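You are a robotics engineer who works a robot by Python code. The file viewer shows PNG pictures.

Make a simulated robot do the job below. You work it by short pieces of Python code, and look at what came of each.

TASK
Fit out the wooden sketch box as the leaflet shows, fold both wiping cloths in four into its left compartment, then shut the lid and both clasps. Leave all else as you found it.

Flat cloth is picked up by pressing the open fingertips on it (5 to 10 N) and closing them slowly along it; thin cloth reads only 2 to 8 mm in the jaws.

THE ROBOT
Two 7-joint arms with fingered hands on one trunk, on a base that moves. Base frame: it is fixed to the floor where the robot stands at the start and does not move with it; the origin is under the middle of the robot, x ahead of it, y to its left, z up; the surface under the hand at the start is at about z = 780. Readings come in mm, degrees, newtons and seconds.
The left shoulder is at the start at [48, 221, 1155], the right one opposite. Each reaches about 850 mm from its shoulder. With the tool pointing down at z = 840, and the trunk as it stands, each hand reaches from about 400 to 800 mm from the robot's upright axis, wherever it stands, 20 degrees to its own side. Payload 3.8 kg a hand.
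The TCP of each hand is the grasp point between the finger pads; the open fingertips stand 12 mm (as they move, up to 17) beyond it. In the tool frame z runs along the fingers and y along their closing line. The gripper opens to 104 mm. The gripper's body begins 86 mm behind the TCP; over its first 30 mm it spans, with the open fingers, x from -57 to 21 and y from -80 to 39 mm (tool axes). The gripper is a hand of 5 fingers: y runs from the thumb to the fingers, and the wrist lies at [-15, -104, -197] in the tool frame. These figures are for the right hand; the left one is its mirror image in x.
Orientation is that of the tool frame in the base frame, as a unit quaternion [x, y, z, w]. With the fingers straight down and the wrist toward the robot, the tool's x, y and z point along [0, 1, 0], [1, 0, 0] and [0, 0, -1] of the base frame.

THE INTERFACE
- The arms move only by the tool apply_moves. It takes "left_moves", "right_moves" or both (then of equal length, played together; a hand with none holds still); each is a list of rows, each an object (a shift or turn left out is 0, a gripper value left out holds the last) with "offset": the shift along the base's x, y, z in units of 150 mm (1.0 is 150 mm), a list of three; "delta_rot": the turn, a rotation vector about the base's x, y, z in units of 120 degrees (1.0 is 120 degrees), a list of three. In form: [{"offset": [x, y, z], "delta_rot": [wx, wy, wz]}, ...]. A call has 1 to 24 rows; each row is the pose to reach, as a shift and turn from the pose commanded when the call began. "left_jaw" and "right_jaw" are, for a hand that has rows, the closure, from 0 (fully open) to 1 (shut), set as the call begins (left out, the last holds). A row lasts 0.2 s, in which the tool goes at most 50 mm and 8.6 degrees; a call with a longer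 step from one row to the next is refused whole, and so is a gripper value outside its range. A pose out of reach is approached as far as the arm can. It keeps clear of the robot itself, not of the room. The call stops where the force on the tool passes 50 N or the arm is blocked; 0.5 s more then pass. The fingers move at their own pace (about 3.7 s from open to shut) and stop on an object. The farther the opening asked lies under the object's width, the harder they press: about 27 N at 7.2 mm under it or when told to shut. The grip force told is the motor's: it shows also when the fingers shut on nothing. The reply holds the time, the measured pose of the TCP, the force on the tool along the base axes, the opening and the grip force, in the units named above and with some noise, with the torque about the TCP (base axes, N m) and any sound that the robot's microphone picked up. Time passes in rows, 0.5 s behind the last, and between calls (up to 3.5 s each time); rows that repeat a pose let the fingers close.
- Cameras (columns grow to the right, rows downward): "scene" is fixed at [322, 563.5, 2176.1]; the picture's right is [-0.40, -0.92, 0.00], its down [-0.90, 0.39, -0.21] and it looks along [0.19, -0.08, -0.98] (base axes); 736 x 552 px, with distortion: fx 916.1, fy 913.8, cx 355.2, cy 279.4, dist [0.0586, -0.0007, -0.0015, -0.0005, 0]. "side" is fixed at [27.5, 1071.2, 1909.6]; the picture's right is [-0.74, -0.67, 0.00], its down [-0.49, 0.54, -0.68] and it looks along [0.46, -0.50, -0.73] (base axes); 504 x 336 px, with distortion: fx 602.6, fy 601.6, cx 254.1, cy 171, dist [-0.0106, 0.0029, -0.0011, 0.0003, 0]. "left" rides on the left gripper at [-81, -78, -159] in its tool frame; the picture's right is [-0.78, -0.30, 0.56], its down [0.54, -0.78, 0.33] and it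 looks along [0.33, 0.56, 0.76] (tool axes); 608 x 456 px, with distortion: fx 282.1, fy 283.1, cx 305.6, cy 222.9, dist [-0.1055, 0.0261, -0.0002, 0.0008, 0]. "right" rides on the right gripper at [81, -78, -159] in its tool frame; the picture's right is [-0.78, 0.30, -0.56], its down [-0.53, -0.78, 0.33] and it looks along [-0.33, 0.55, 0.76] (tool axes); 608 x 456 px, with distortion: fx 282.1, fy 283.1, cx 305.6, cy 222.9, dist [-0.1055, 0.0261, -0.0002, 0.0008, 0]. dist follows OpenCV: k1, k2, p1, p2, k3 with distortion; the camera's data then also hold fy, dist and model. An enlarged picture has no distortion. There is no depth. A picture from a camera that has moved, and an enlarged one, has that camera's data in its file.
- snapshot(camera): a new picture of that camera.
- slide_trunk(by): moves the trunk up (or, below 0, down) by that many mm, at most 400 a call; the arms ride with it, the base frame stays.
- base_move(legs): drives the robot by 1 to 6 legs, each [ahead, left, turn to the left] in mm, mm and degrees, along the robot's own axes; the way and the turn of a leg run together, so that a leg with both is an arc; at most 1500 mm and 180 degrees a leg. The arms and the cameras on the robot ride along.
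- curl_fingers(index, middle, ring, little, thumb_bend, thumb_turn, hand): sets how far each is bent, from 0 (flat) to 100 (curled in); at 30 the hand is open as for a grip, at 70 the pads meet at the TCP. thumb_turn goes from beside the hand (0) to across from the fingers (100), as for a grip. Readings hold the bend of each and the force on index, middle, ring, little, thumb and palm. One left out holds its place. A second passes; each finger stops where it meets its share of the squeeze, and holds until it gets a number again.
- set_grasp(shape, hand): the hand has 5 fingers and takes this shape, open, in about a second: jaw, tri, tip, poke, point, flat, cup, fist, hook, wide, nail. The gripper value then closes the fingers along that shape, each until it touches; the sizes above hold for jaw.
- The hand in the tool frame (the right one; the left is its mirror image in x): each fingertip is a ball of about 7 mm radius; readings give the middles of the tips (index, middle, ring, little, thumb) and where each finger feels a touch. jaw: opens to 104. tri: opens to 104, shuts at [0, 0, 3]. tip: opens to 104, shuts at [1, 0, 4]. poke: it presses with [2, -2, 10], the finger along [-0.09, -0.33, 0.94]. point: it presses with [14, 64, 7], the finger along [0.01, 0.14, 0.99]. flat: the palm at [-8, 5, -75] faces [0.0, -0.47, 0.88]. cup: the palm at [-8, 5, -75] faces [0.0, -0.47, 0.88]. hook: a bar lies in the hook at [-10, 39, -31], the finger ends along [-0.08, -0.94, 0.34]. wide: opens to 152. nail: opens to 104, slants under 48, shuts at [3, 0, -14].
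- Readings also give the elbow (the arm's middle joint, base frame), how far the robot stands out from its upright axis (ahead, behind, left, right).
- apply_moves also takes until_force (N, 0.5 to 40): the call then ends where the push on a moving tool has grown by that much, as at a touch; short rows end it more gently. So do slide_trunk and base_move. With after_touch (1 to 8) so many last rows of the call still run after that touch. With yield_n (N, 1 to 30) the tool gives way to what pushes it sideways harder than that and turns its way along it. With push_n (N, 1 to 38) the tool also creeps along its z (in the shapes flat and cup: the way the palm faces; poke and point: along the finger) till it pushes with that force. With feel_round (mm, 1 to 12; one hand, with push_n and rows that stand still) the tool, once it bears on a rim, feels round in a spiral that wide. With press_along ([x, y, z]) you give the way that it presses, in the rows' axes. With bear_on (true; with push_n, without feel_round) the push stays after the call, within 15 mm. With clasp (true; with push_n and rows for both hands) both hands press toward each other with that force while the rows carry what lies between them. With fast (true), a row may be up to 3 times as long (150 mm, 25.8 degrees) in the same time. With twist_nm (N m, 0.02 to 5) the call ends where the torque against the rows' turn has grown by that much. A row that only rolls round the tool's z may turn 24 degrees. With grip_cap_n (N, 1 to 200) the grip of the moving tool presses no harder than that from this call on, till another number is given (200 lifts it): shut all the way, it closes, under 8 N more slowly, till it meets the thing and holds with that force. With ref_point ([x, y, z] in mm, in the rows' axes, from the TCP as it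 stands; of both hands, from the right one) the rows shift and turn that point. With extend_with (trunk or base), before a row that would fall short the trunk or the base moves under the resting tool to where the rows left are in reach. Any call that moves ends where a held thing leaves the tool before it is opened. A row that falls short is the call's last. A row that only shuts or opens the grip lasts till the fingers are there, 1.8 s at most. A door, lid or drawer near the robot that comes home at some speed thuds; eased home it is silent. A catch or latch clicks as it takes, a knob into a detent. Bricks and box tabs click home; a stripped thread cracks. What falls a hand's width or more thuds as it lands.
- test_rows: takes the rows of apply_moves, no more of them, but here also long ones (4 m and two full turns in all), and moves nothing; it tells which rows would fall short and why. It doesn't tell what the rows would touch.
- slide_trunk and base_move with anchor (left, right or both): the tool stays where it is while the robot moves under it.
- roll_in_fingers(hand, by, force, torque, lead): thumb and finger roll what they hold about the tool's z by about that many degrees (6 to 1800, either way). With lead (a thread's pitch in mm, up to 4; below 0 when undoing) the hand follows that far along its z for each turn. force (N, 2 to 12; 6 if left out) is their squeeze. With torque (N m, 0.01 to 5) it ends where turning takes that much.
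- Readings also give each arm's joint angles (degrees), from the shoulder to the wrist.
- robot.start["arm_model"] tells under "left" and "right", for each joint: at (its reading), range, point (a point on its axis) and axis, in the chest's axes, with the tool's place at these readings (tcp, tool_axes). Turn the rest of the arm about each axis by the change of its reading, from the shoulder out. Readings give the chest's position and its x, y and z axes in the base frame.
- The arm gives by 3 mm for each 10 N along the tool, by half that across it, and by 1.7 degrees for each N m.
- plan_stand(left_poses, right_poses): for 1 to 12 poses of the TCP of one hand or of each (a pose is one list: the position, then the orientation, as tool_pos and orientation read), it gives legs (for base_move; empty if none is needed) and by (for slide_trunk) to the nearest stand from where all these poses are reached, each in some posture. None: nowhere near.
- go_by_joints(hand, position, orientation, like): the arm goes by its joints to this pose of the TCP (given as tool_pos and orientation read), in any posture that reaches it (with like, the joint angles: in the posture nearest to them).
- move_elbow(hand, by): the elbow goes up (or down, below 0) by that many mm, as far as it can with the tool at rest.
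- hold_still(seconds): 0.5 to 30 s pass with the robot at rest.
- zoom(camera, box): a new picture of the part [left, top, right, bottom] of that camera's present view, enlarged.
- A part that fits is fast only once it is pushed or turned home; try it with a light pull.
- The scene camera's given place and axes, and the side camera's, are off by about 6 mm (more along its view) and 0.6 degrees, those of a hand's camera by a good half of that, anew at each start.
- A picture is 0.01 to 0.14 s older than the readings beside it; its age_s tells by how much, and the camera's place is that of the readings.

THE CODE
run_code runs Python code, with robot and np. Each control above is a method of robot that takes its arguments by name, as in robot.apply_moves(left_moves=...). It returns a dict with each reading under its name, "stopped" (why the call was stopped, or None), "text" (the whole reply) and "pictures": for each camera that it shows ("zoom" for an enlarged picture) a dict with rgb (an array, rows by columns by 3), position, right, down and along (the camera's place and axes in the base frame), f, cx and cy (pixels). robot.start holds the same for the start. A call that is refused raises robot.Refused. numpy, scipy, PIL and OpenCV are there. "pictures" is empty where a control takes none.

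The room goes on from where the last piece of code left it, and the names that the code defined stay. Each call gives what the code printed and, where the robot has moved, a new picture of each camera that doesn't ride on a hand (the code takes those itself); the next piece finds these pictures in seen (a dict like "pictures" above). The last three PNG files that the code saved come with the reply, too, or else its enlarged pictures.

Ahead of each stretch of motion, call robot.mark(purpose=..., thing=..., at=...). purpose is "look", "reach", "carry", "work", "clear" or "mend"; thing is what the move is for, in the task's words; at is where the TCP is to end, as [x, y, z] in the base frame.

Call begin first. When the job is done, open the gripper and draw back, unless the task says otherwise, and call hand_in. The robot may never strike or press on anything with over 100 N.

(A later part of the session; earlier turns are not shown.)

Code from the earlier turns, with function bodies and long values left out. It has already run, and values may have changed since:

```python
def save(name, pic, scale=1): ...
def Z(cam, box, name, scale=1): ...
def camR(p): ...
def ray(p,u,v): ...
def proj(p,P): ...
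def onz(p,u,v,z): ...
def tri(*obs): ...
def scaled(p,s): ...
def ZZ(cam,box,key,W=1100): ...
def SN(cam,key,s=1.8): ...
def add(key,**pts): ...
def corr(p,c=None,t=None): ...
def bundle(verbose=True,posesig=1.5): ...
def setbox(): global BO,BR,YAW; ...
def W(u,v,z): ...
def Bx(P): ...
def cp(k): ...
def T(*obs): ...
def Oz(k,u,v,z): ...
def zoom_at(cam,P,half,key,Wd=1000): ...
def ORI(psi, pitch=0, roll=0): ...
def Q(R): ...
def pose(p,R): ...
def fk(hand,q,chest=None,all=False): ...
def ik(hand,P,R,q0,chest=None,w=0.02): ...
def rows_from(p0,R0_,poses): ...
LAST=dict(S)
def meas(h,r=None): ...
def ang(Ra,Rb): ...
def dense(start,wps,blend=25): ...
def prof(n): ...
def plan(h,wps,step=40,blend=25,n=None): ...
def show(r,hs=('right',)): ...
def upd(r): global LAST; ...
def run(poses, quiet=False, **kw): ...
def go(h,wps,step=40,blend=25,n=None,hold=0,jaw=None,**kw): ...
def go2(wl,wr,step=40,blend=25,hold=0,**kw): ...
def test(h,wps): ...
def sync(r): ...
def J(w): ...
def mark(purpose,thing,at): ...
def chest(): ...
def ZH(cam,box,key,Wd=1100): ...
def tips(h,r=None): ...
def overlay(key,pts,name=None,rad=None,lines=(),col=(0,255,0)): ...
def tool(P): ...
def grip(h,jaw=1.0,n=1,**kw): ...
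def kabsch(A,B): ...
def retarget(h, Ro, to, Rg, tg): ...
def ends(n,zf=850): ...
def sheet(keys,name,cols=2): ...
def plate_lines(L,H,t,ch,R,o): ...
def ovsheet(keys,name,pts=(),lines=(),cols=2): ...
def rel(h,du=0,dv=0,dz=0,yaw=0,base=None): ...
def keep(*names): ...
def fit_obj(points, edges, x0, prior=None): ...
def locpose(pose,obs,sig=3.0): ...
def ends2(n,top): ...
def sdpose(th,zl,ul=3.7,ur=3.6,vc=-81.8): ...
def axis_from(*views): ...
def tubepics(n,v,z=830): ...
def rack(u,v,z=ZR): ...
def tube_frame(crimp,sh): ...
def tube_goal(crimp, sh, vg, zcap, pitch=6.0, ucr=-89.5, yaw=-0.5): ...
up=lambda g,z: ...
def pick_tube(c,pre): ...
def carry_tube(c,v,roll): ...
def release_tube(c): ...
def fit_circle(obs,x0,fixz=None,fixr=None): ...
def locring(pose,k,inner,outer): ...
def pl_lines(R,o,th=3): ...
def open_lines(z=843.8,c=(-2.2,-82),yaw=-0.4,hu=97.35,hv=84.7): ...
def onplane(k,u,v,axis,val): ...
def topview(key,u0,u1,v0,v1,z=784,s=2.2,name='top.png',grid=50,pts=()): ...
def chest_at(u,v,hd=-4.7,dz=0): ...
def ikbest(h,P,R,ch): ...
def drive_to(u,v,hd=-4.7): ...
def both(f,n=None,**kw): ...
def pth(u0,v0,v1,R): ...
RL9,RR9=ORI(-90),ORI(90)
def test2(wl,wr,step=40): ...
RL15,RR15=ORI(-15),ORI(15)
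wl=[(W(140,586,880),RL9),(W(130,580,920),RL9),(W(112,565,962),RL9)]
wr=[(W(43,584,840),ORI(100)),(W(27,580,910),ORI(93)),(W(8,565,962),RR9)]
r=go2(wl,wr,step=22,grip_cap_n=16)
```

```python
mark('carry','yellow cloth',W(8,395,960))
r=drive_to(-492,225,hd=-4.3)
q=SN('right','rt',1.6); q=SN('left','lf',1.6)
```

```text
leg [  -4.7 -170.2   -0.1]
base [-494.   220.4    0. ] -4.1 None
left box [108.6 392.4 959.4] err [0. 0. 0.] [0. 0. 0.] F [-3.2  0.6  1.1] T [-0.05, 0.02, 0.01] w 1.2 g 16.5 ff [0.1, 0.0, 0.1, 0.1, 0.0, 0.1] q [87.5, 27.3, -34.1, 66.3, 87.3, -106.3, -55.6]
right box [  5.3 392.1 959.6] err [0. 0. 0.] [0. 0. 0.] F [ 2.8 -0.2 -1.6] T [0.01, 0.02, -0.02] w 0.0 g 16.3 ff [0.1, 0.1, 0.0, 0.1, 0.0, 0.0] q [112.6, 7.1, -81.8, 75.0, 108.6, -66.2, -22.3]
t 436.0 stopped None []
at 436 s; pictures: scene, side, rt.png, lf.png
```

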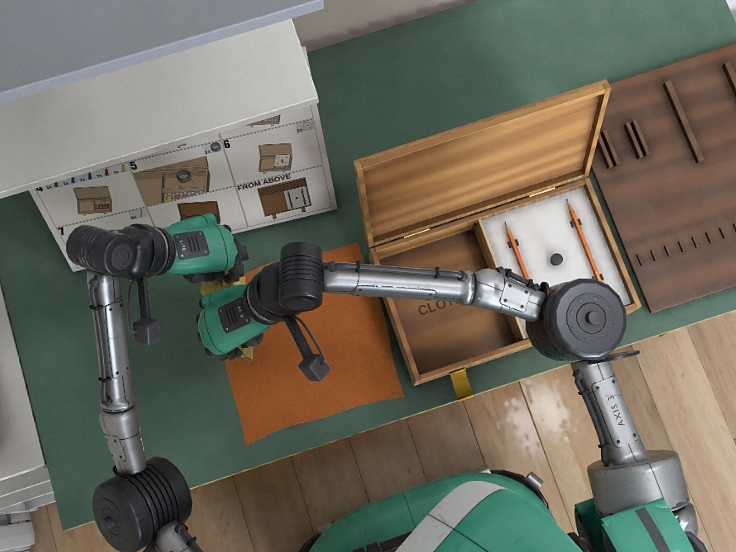

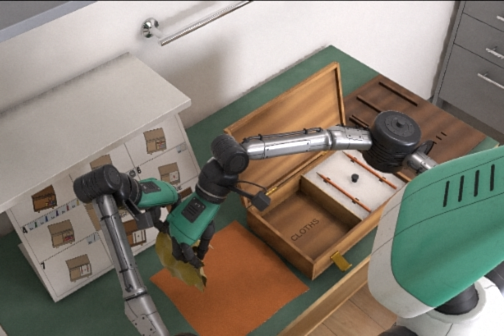

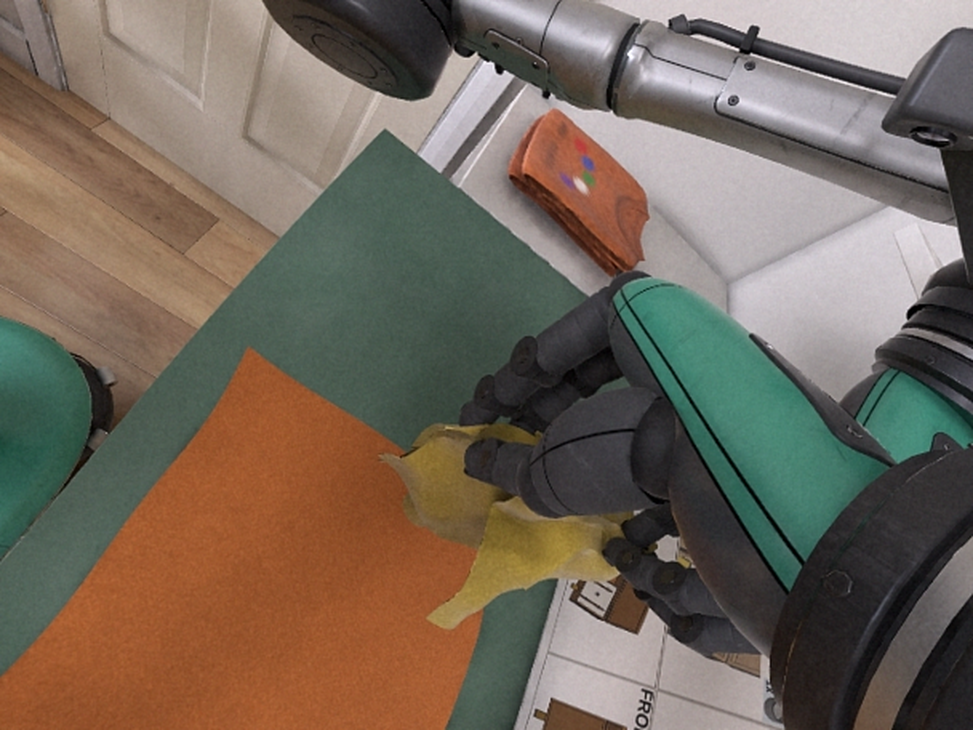

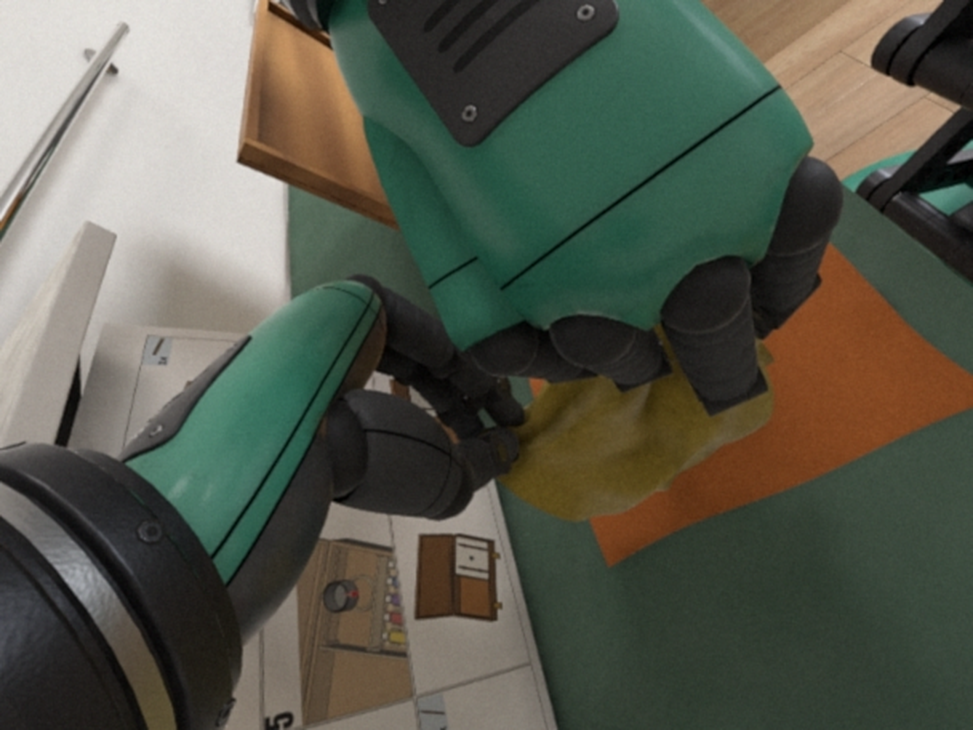

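```python
zoom_at('side',W(55,392,880),55,'sd_z',1100)
ZH('right',[200,220,430,410],'rt_z',1000)
zoom_at('scene',W(50,385,880),75,'sc_z',1000)
```

```text
at 436 s; pictures: sd_z.png, rt_z.png, sc_z.png
```

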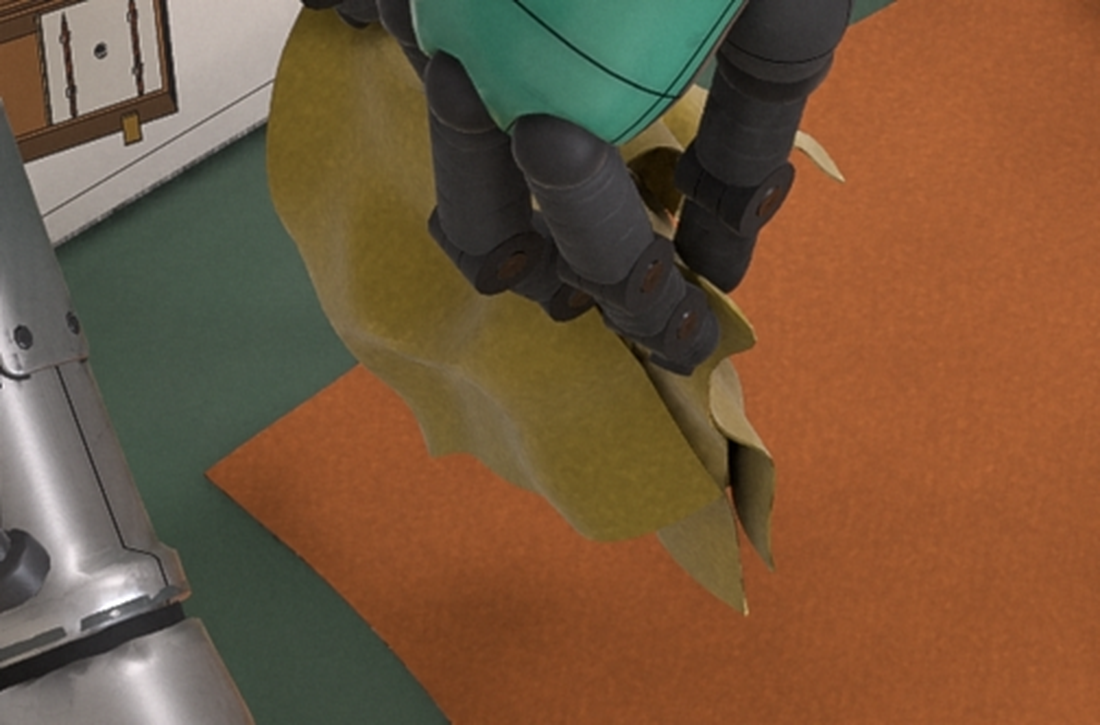

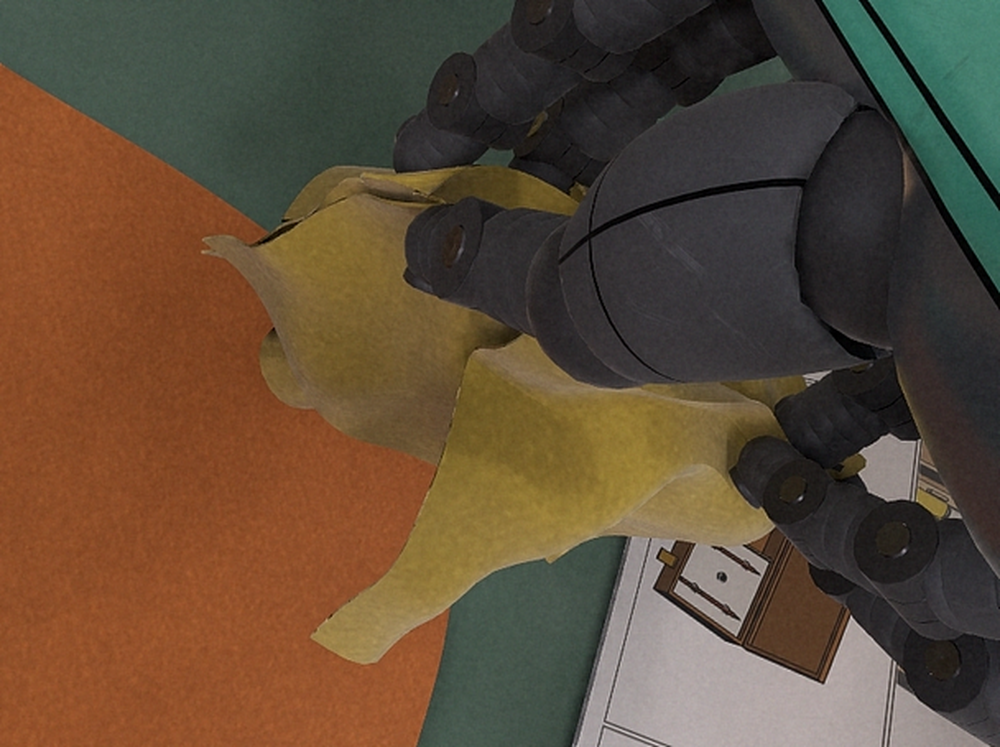

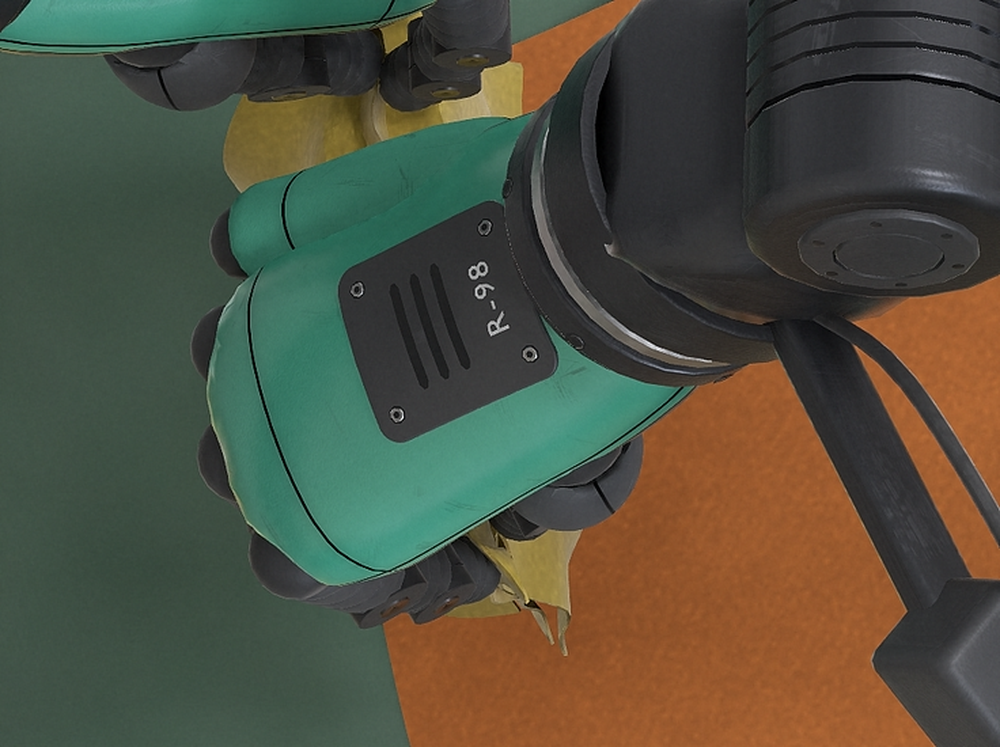

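```python
print('A',T(('sd_z',746,613),('sc_z',551,645)),T(('sd_z',746,613),('rt_z',203,238)))
print('B',T(('sd_z',773,571),('sc_z',566,655)),T(('sd_z',773,571),('rt_z',202,253)))
print('C',T(('sd_z',845,182),('rt_z',311,637)))
q=SN('left','lf',1.6)
print('creaseL',T(('sd_z',431,456),('lf',663,489)))
print('D', T(('sd_z',725,492),('lf',762,345)))
```

```text
A (array([ -5.2, 394.3, 857.9]), [0.2, 0.2]) (array([ -7.7, 395.3, 861.2]), [0.6, 0.6])
B (array([-11.1, 390.6, 876.4]), [0.1, 0.1]) (array([ -9.1, 388.6, 871.4]), [0.5, 0.5])
C (array([ 43.7, 323. , 888.9]), [0.4, 0.4])
creaseL (array([ 68.7, 419.3, 858.4]), [1.6, 1.6])
D (array([ -7.4, 396.2, 908.6]), [1.1, 1.1])
at 436 s; pictures: lf.png
```

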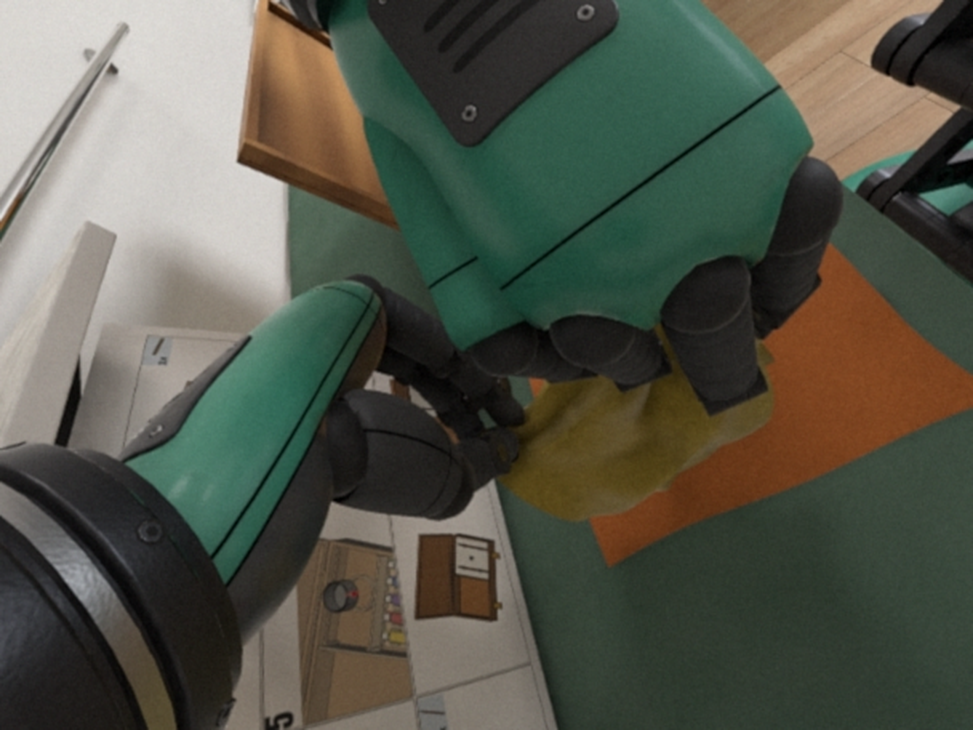

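```python
UL,UR=33,-67.5
mark('carry','yellow cloth',W(UR,130,828))
path=[(300,985),(130,985),(45,950),(24,905)]
wl=[(W(UL+(18 if i==0 else 0),v,z),RL9) for i,(v,z) in enumerate(path)]
wr=[(W(UR+(18 if i==0 else 0),v,z),RR9) for i,(v,z) in enumerate(path)]
test2(wl,wr,32)
```

```text
dist [103. 103. 102. 101. 101. 101. 101. 101. 101. 101. 101. 101. 101. 101. 101. 100.]
every row is in reach
left fingertips at the last pose, as now bent (base frame): [[533.0, 274.0, 901.0], [553.0, 274.0, 902.0], [569.0, 283.0, 971.0], [581.0, 283.0, 975.0], [542.0, 284.0, 904.0]]
right fingertips at the last pose, as now bent (base frame): [[435.0, 296.0, 900.0], [455.0, 292.0, 900.0], [469.0, 283.0, 970.0], [481.0, 281.0, 975.0], [443.0, 281.0, 901.0]]
at 436 s; pictures: scene, side
```

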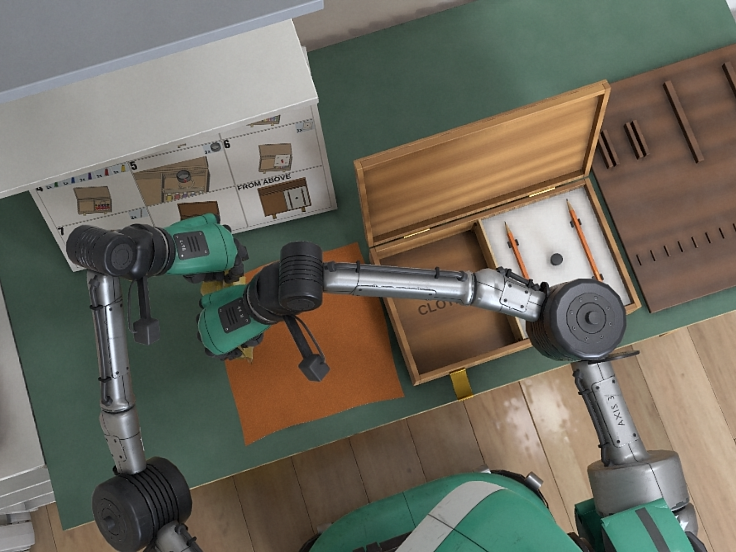

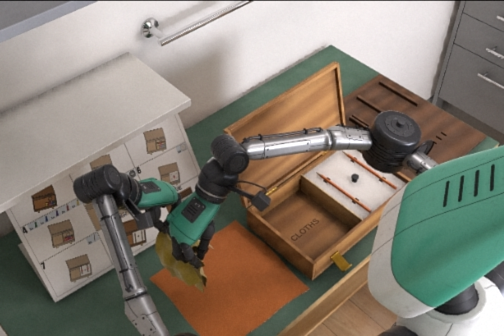

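```python
r=go2(wl,wr,step=32)
zoom_at('side',W(-10,60,850),75,'sd_z',1100)
q=SN('right','rt',1.6); q=SN('left','lf',1.6)
```

```text
left box [ 32.8  23.9 905.7] err [-0.2 -0.1  0.7] [ 0.1 -0.   0.2] F [-0.8  0.2  0.4] T [-0.02, -0.04, 0.01] w 1.2 g 15.9 ff [0.1, 0.1, 0.1, 0.0, 0.0, 0.0] q [99.6, -3.4, -71.8, 62.5, 93.2, -70.7, -27.9]
right box [-68.2  22.8 904.6] err [-0.8 -1.2 -0.4] [0.1 0.2 0.2] F [ 0.5  0.  -0.7] T [0.02, 0.03, -0.01] w 0.0 g 16.0 ff [0.0, 0.0, 0.1, 0.1, 0.0, 0.1] q [100.0, 76.8, -75.6, 118.2, 121.5, -74.3, -49.9]
t 439.7 stopped None []
at 440 s; pictures: scene, side, sd_z.png, rt.png, lf.png
```

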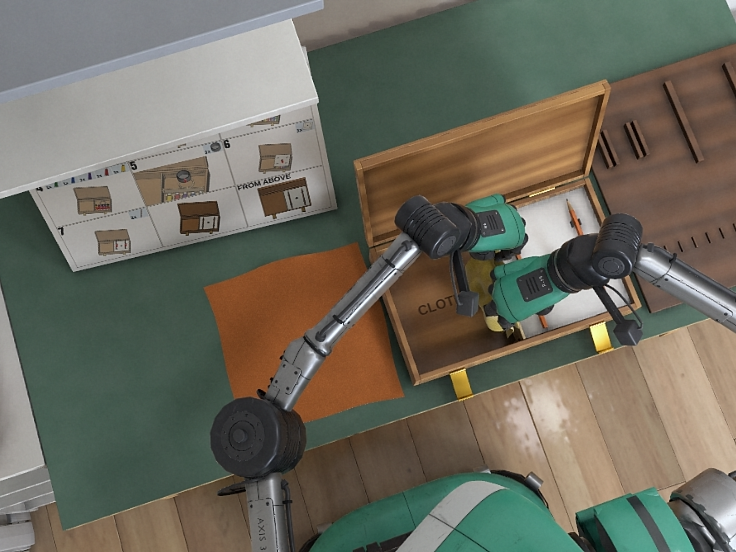

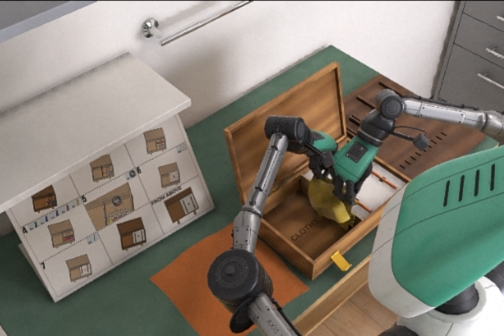

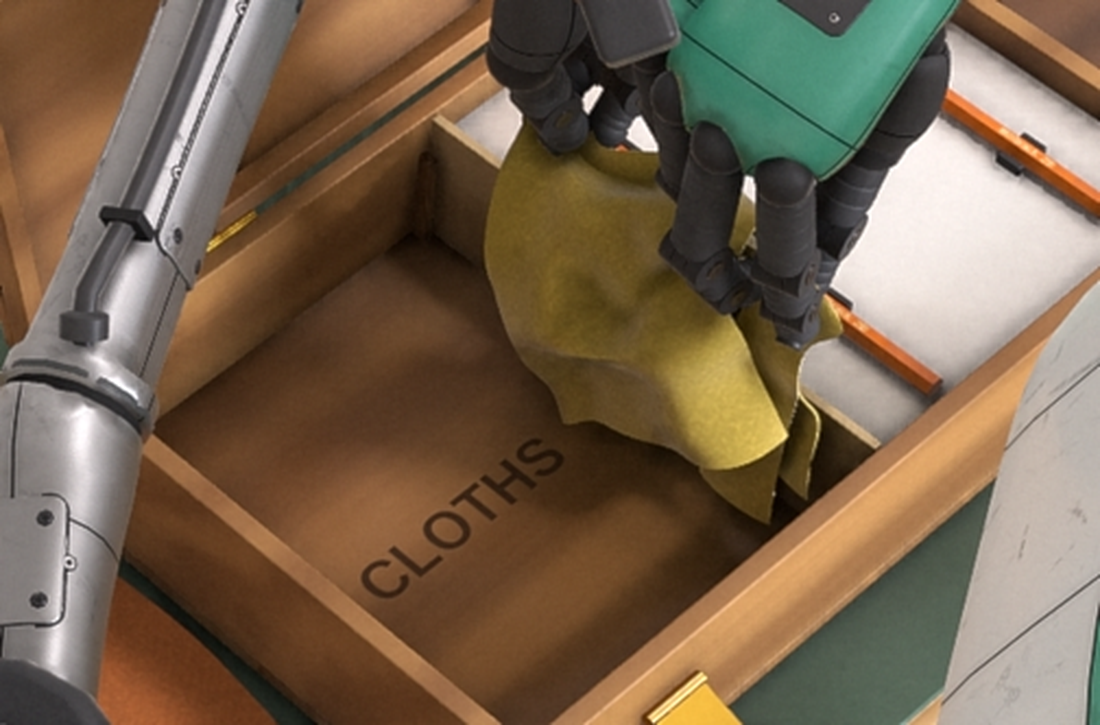

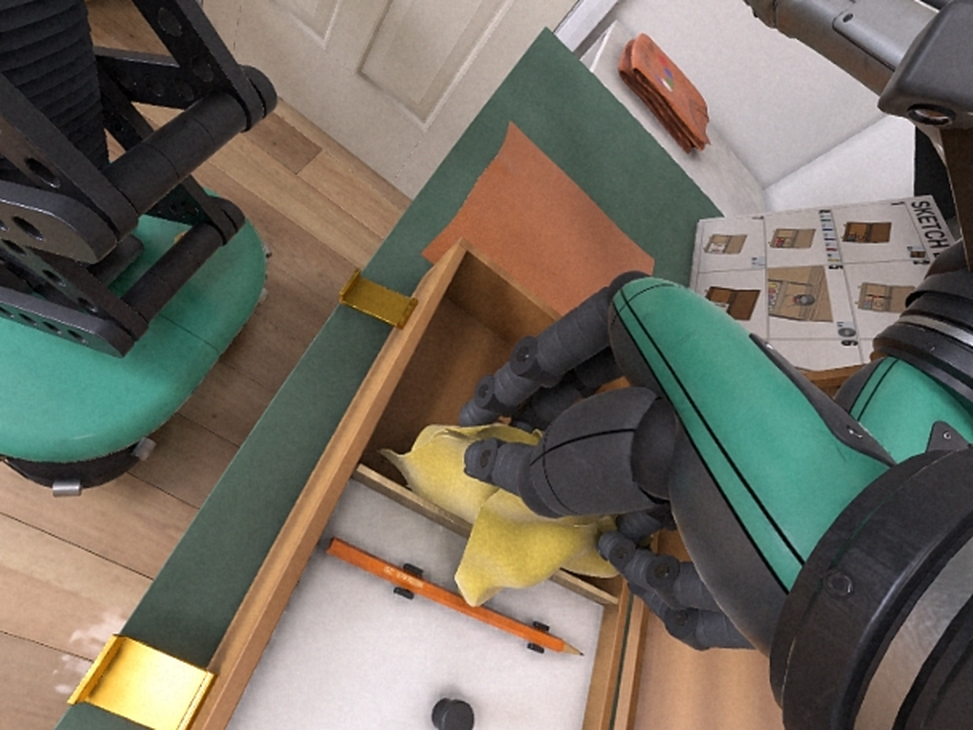

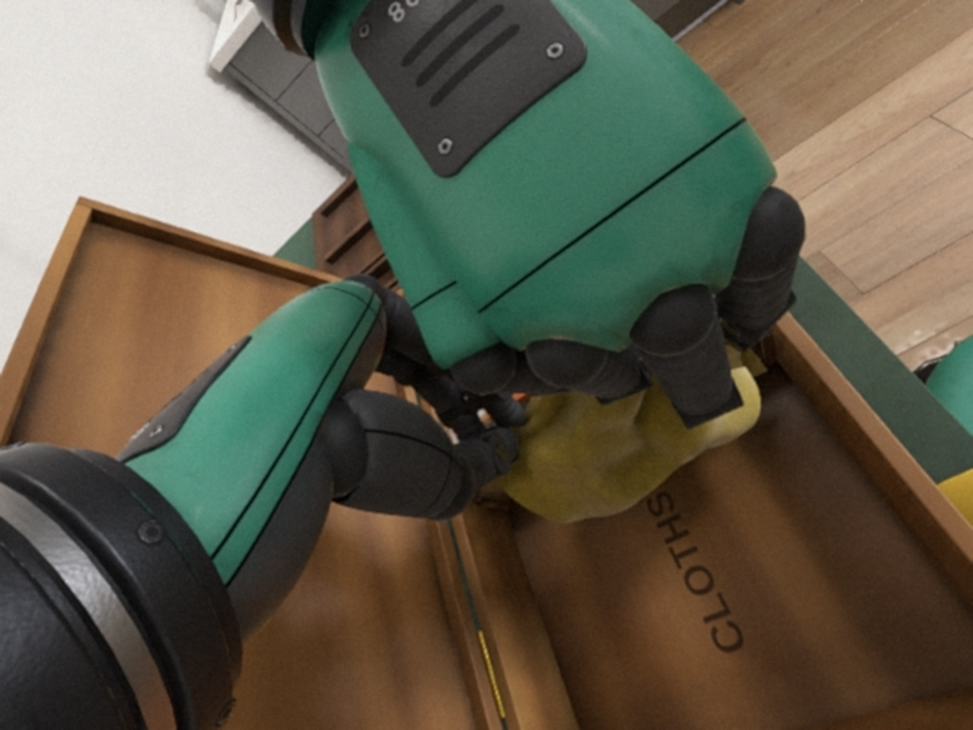

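```python
path=[(12,14,893),(11,40,873),(4,100,842),(0,131,828)]
wl=[(W(UL+du,v,z),RL9) for du,v,z in path]
wr=[(W(UR+du,v+1,z),RR9) for du,v,z in path]
r=go2(wl,wr,step=20,blend=12)
zoom_at('side',W(-10,80,820),75,'sd_z',1100)
q=SN('right','rt',1.6); q=SN('left','lf',1.6)
```

```text
left box [ 32.6 130.5 828.2] err [-0.4 -0.5  0.2] [0.  0.  0.2] F [-1.   0.1  0.7] T [0.02, -0.08, 0.03] w 1.2 g 16.2 ff [0.0, 0.1, 0.1, 0.0, 0.0, 0.0] q [94.0, 18.4, -79.5, 82.3, 97.1, -63.0, -31.6]
right box [-67.5 131.3 828.2] err [-0.1 -0.7  0.2] [ 0.   0.2 -0.2] F [ 0.3 -0.1 -0.5] T [0.01, 0.01, -0.03] w 0.0 g 16.2 ff [0.0, 0.0, 0.1, 0.0, 0.0, 0.0] q [95.0, 61.6, -83.3, 120.8, 105.6, -59.3, -35.9]
t 442.6 stopped None []
at 443 s; pictures: scene, side, sd_z.png, rt.png, lf.png
```

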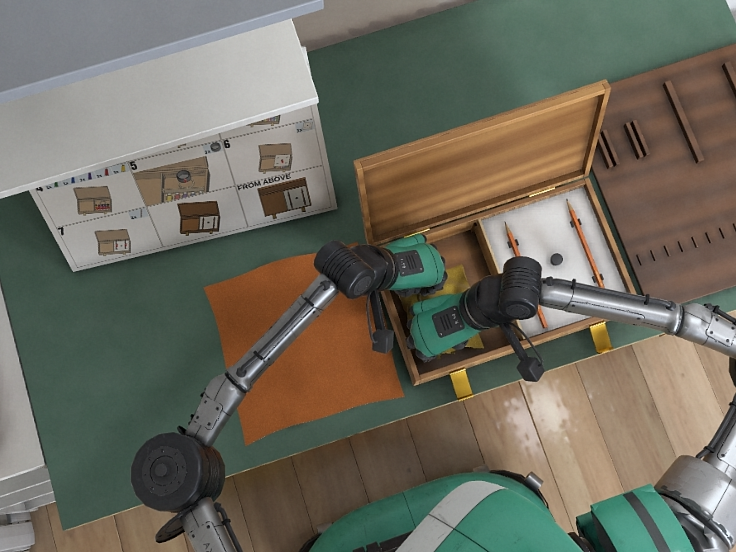

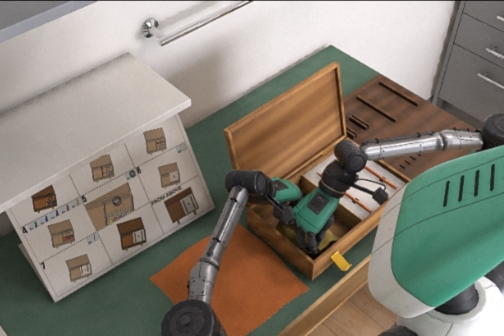

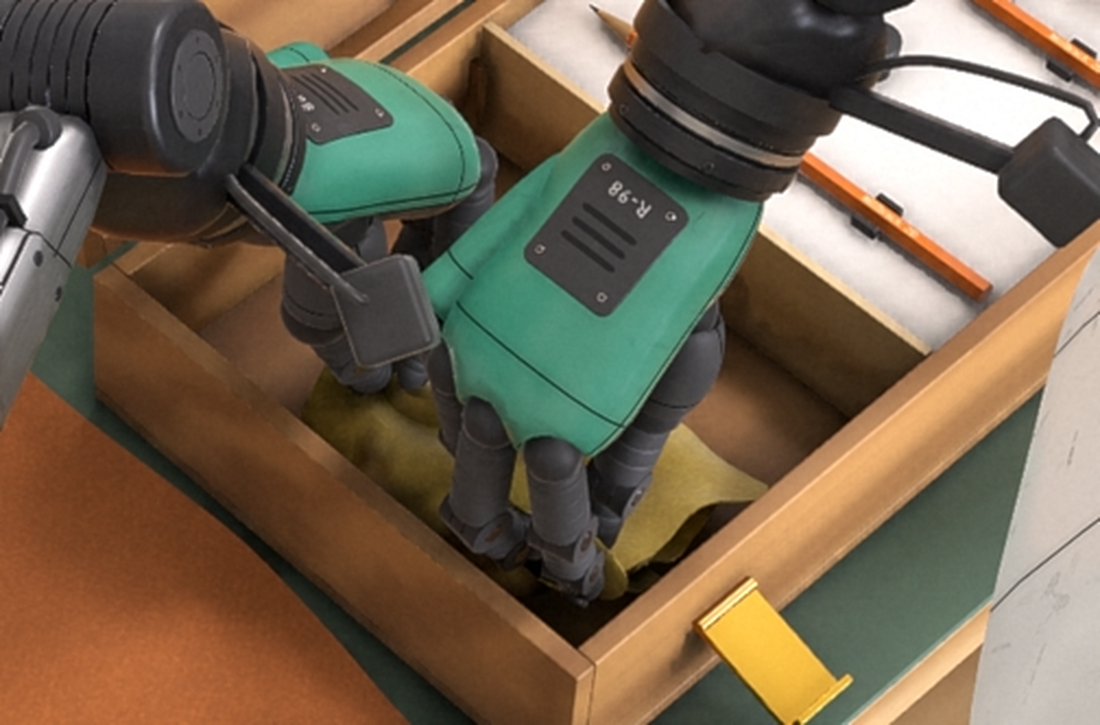

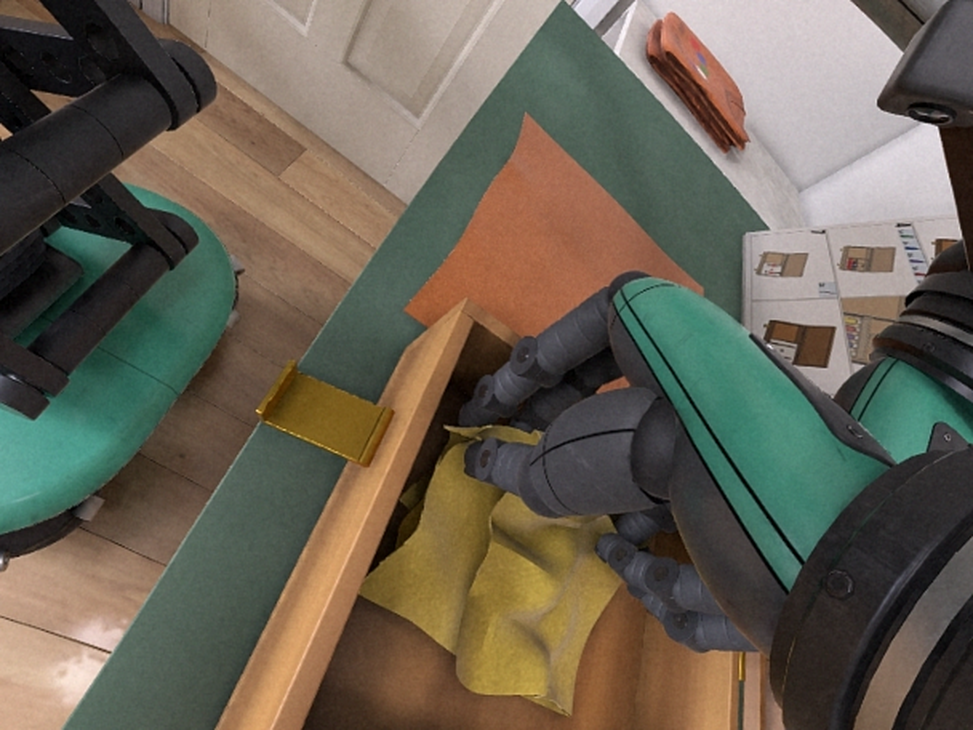

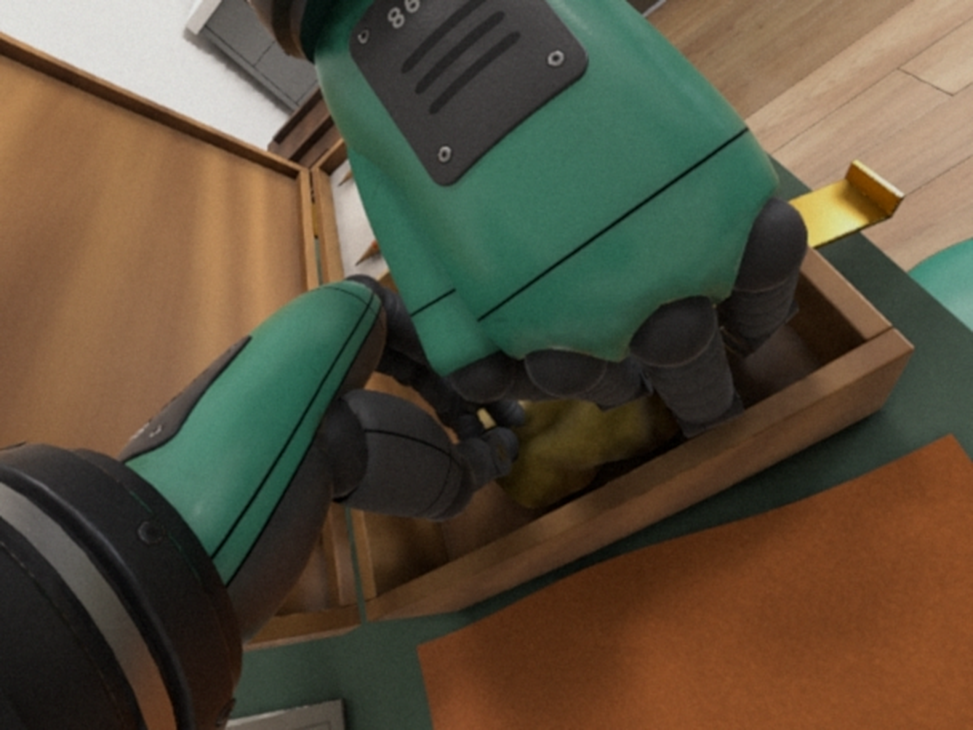

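```python
ZH('right',[200,240,430,456],'rt_z',1000)
a=topview('rt_z',-110,70,0,180,z=792,s=5,name='t1.png',grid=20)
ZH('left',[290,220,470,340],'lf_z',1000)
```

```text
at 443 s; pictures: rt_z.png, t1.png, lf_z.png
```

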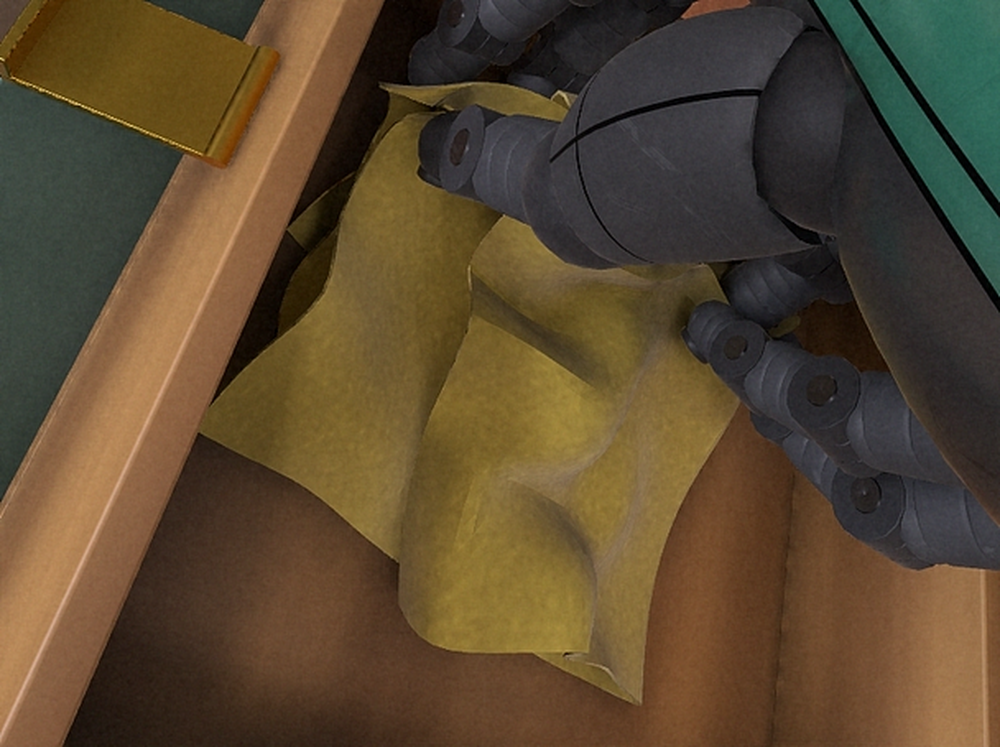

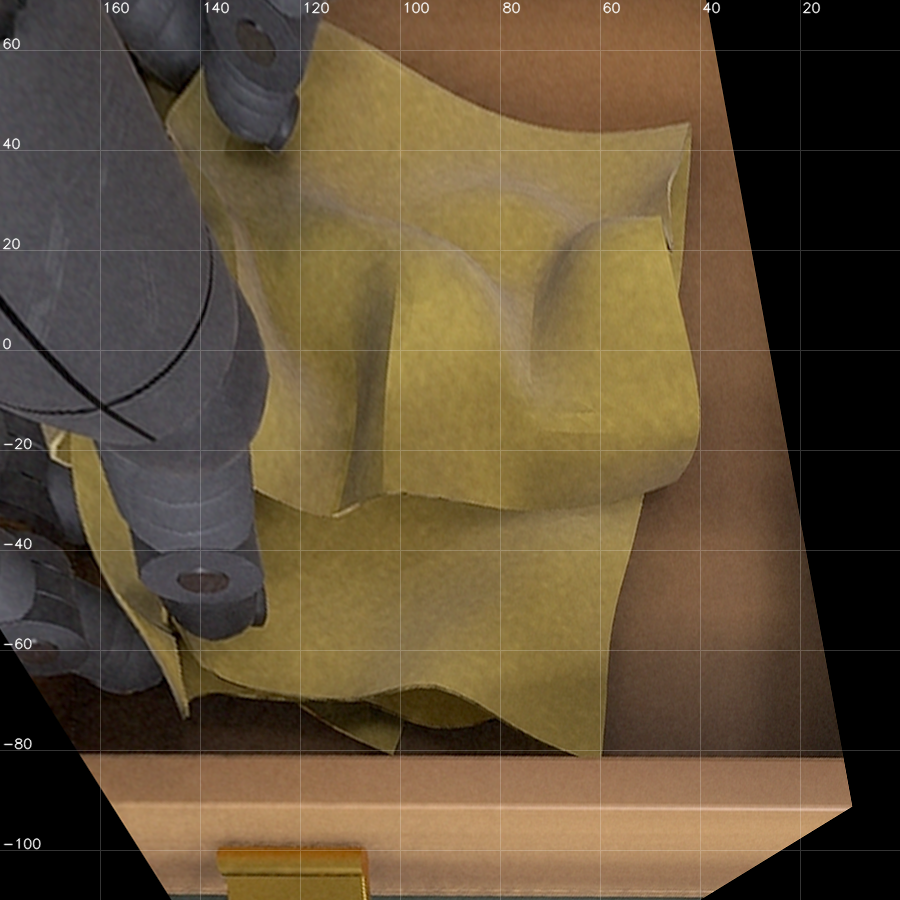

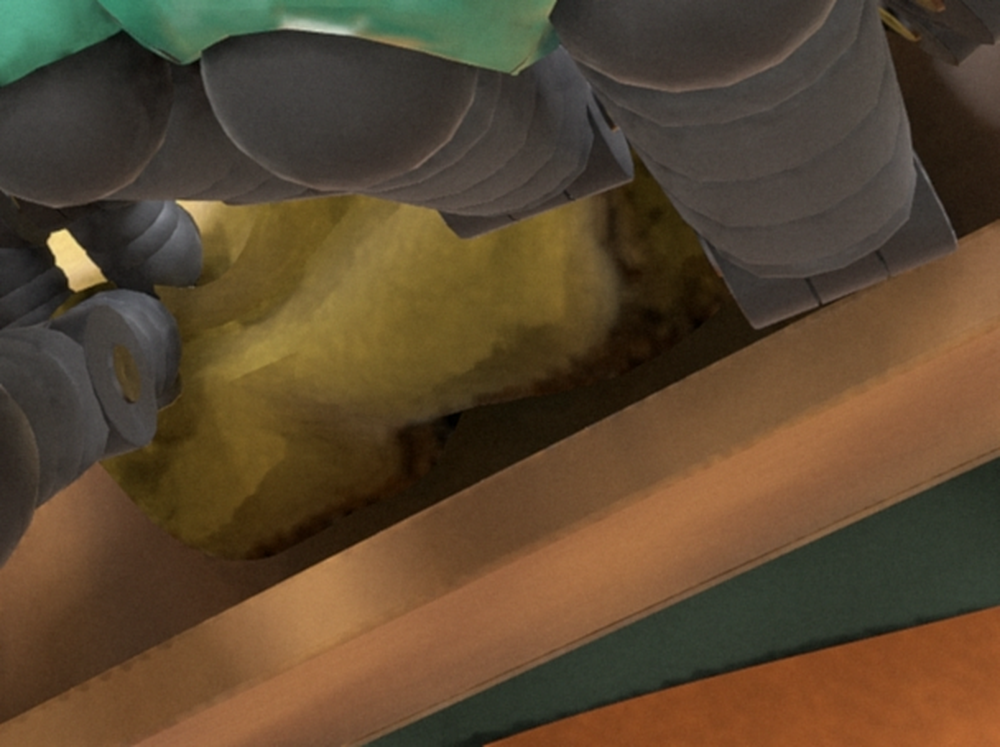

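```python
mark('mend','yellow cloth',W(UR,97,848))
def PP(path,dl=0):
    return [(W(UL+du,v,z),ORI(-90,0,-a)) for du,v,z,a in path],[(W(UR+du,v+1,z),ORI(90,0,-a)) for du,v,z,a in path]
wl,wr=PP([(2,110,875,8),(6,62,912,22),(8,52,905,28)])
test2(wl,wr,22)
r=go2(wl,wr,step=22,blend=15)
zoom_at('side',W(-10,60,850),75,'sd_z',1100)
q=SN('right','rt',1.6); q=SN('left','lf',1.6)
```

```text
dist [101. 101. 101. 101. 101. 101. 101. 101. 101. 101.]
every row is in reach
left fingertips at the last pose, as now bent (base frame): [[545.0, 300.0, 906.0], [563.0, 301.0, 905.0], [582.0, 340.0, 962.0], [594.0, 342.0, 965.0], [553.0, 310.0, 903.0]]
right fingertips at the last pose, as now bent (base frame): [[445.0, 321.0, 897.0], [465.0, 317.0, 898.0], [482.0, 342.0, 964.0], [494.0, 342.0, 969.0], [454.0, 308.0, 905.0]]
left box [ 41.   51.6 905.8] err [-0.  -0.4  0.8] [-0.2 -0.1  0. ] F [-1.7  0.9  0.9] T [0.03, -0.09, 0.09] w 1.2 g 15.9 ff [0.0, 0.1, 0.1, 0.1, 0.0, 0.1] q [85.3, 15.0, -66.5, 80.1, 106.8, -49.5, -42.7]
right box [-59.5  52.2 904.4] err [-0.1 -0.8 -0.6] [ 0.2  0.2 -0.2] F [ 0.4  0.  -0.8] T [-0.04, -0.01, -0.03] w 0.0 g 15.9 ff [0.1, 0.1, 0.0, 0.0, 0.0, 0.0] q [110.9, 55.4, -83.2, 116.5, 102.6, -90.8, -26.9]
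t 445.1 stopped None []
at 446 s; pictures: scene, side, sd_z.png, rt.png, lf.png
```

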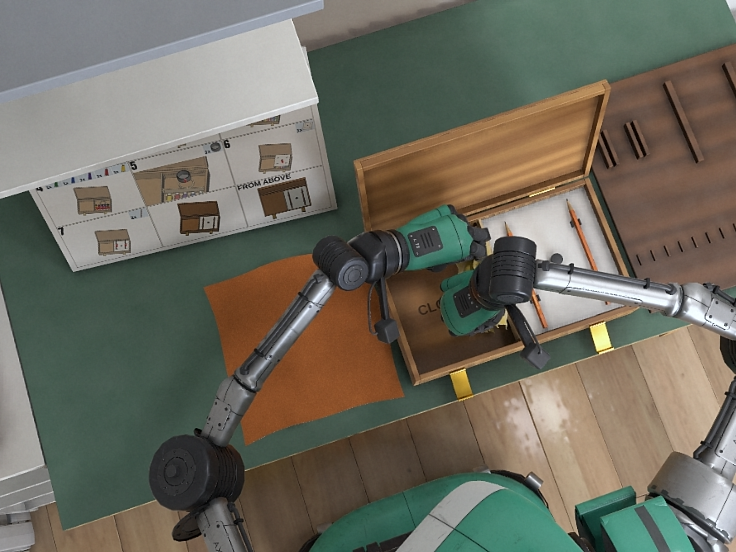

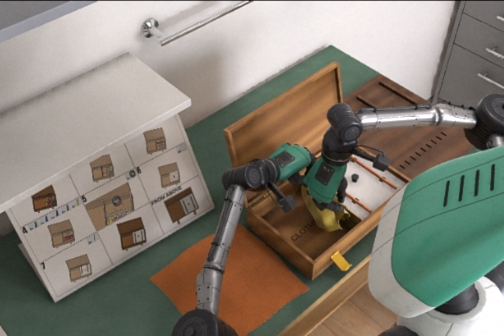

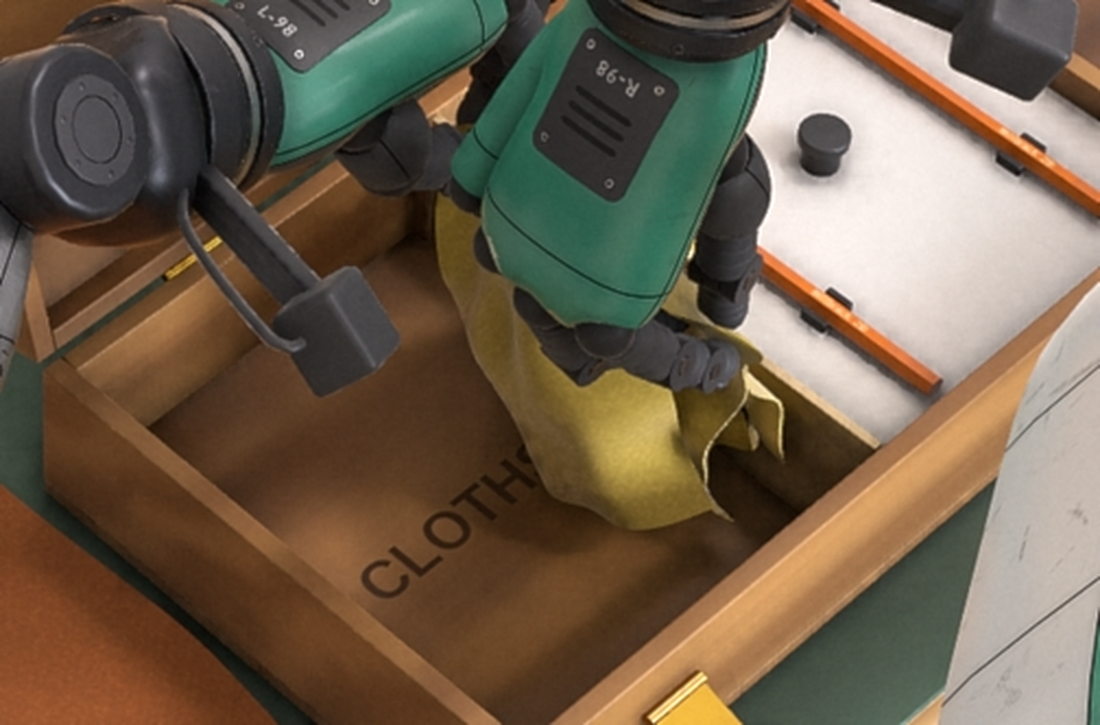

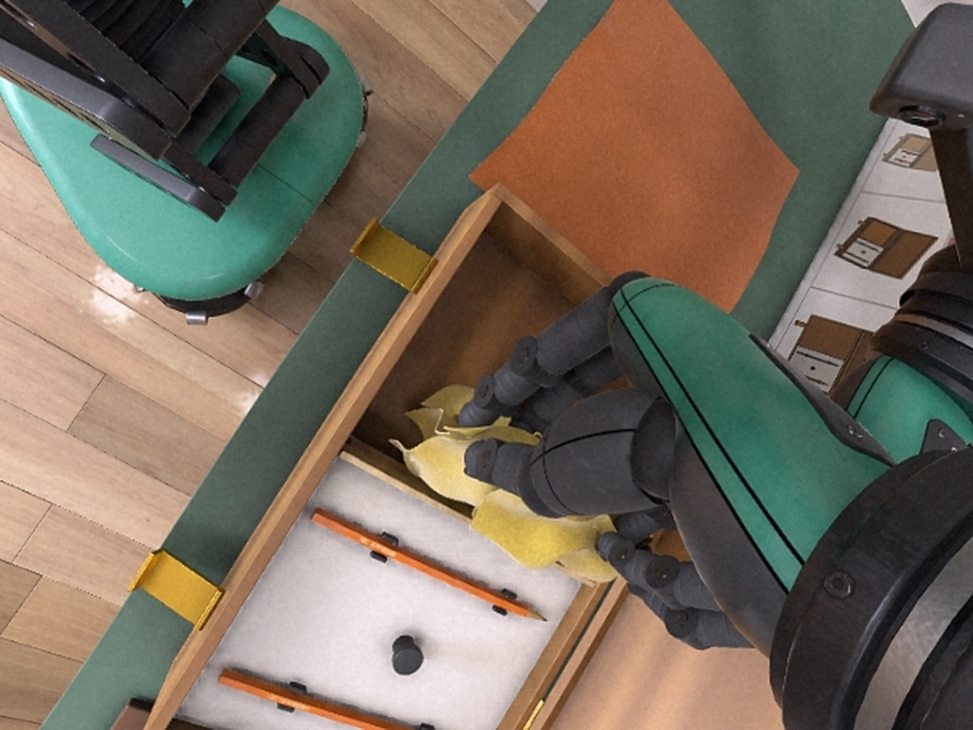

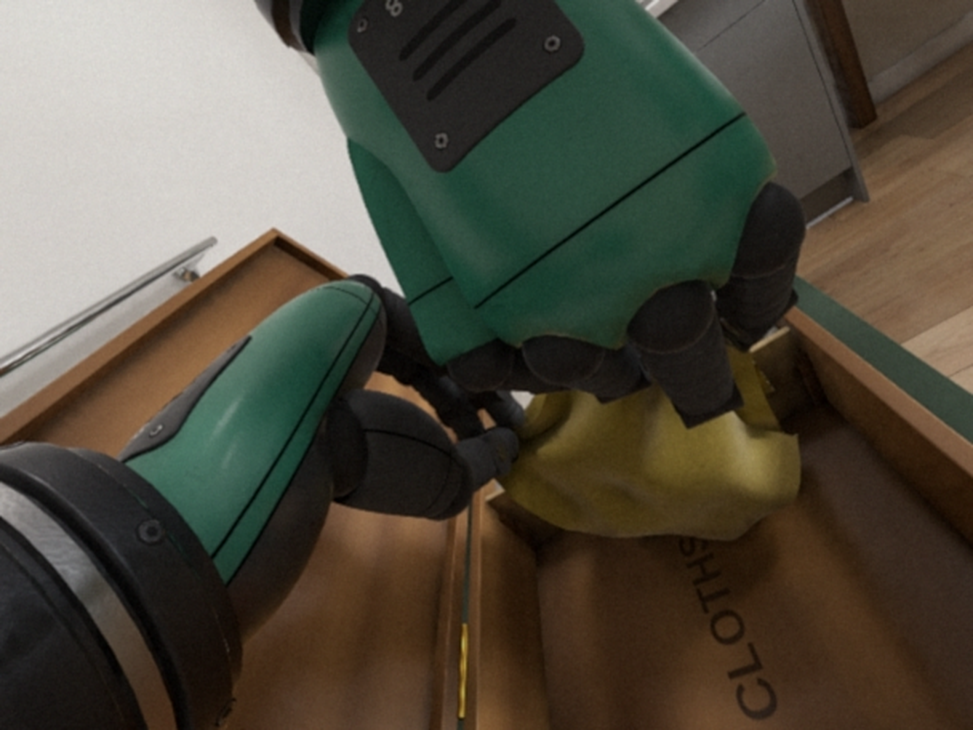

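```python
print('D',T(('sd_z',733,520),('rt',403,413)),T(('sd_z',733,520),('lf',797,436)))
print('B',T(('sd_z',782,459),('rt',388,440)))
ZH('right',[220,220,400,370],'rt_z',1000)
zoom_at('side',W(-30,40,840),40,'sd_z2',1100)
ZH('left',[300,200,520,360],'lf_z',1000)
```

```text
D (array([-71.2,  37.4, 808.4]), [0.4, 0.4]) (array([-68.7,  35. , 802.5]), [1.2, 1.2])
B (array([-75.4,  21.7, 829.6]), [0.6, 0.6])
at 446 s; pictures: rt_z.png, sd_z2.png, lf_z.png
```

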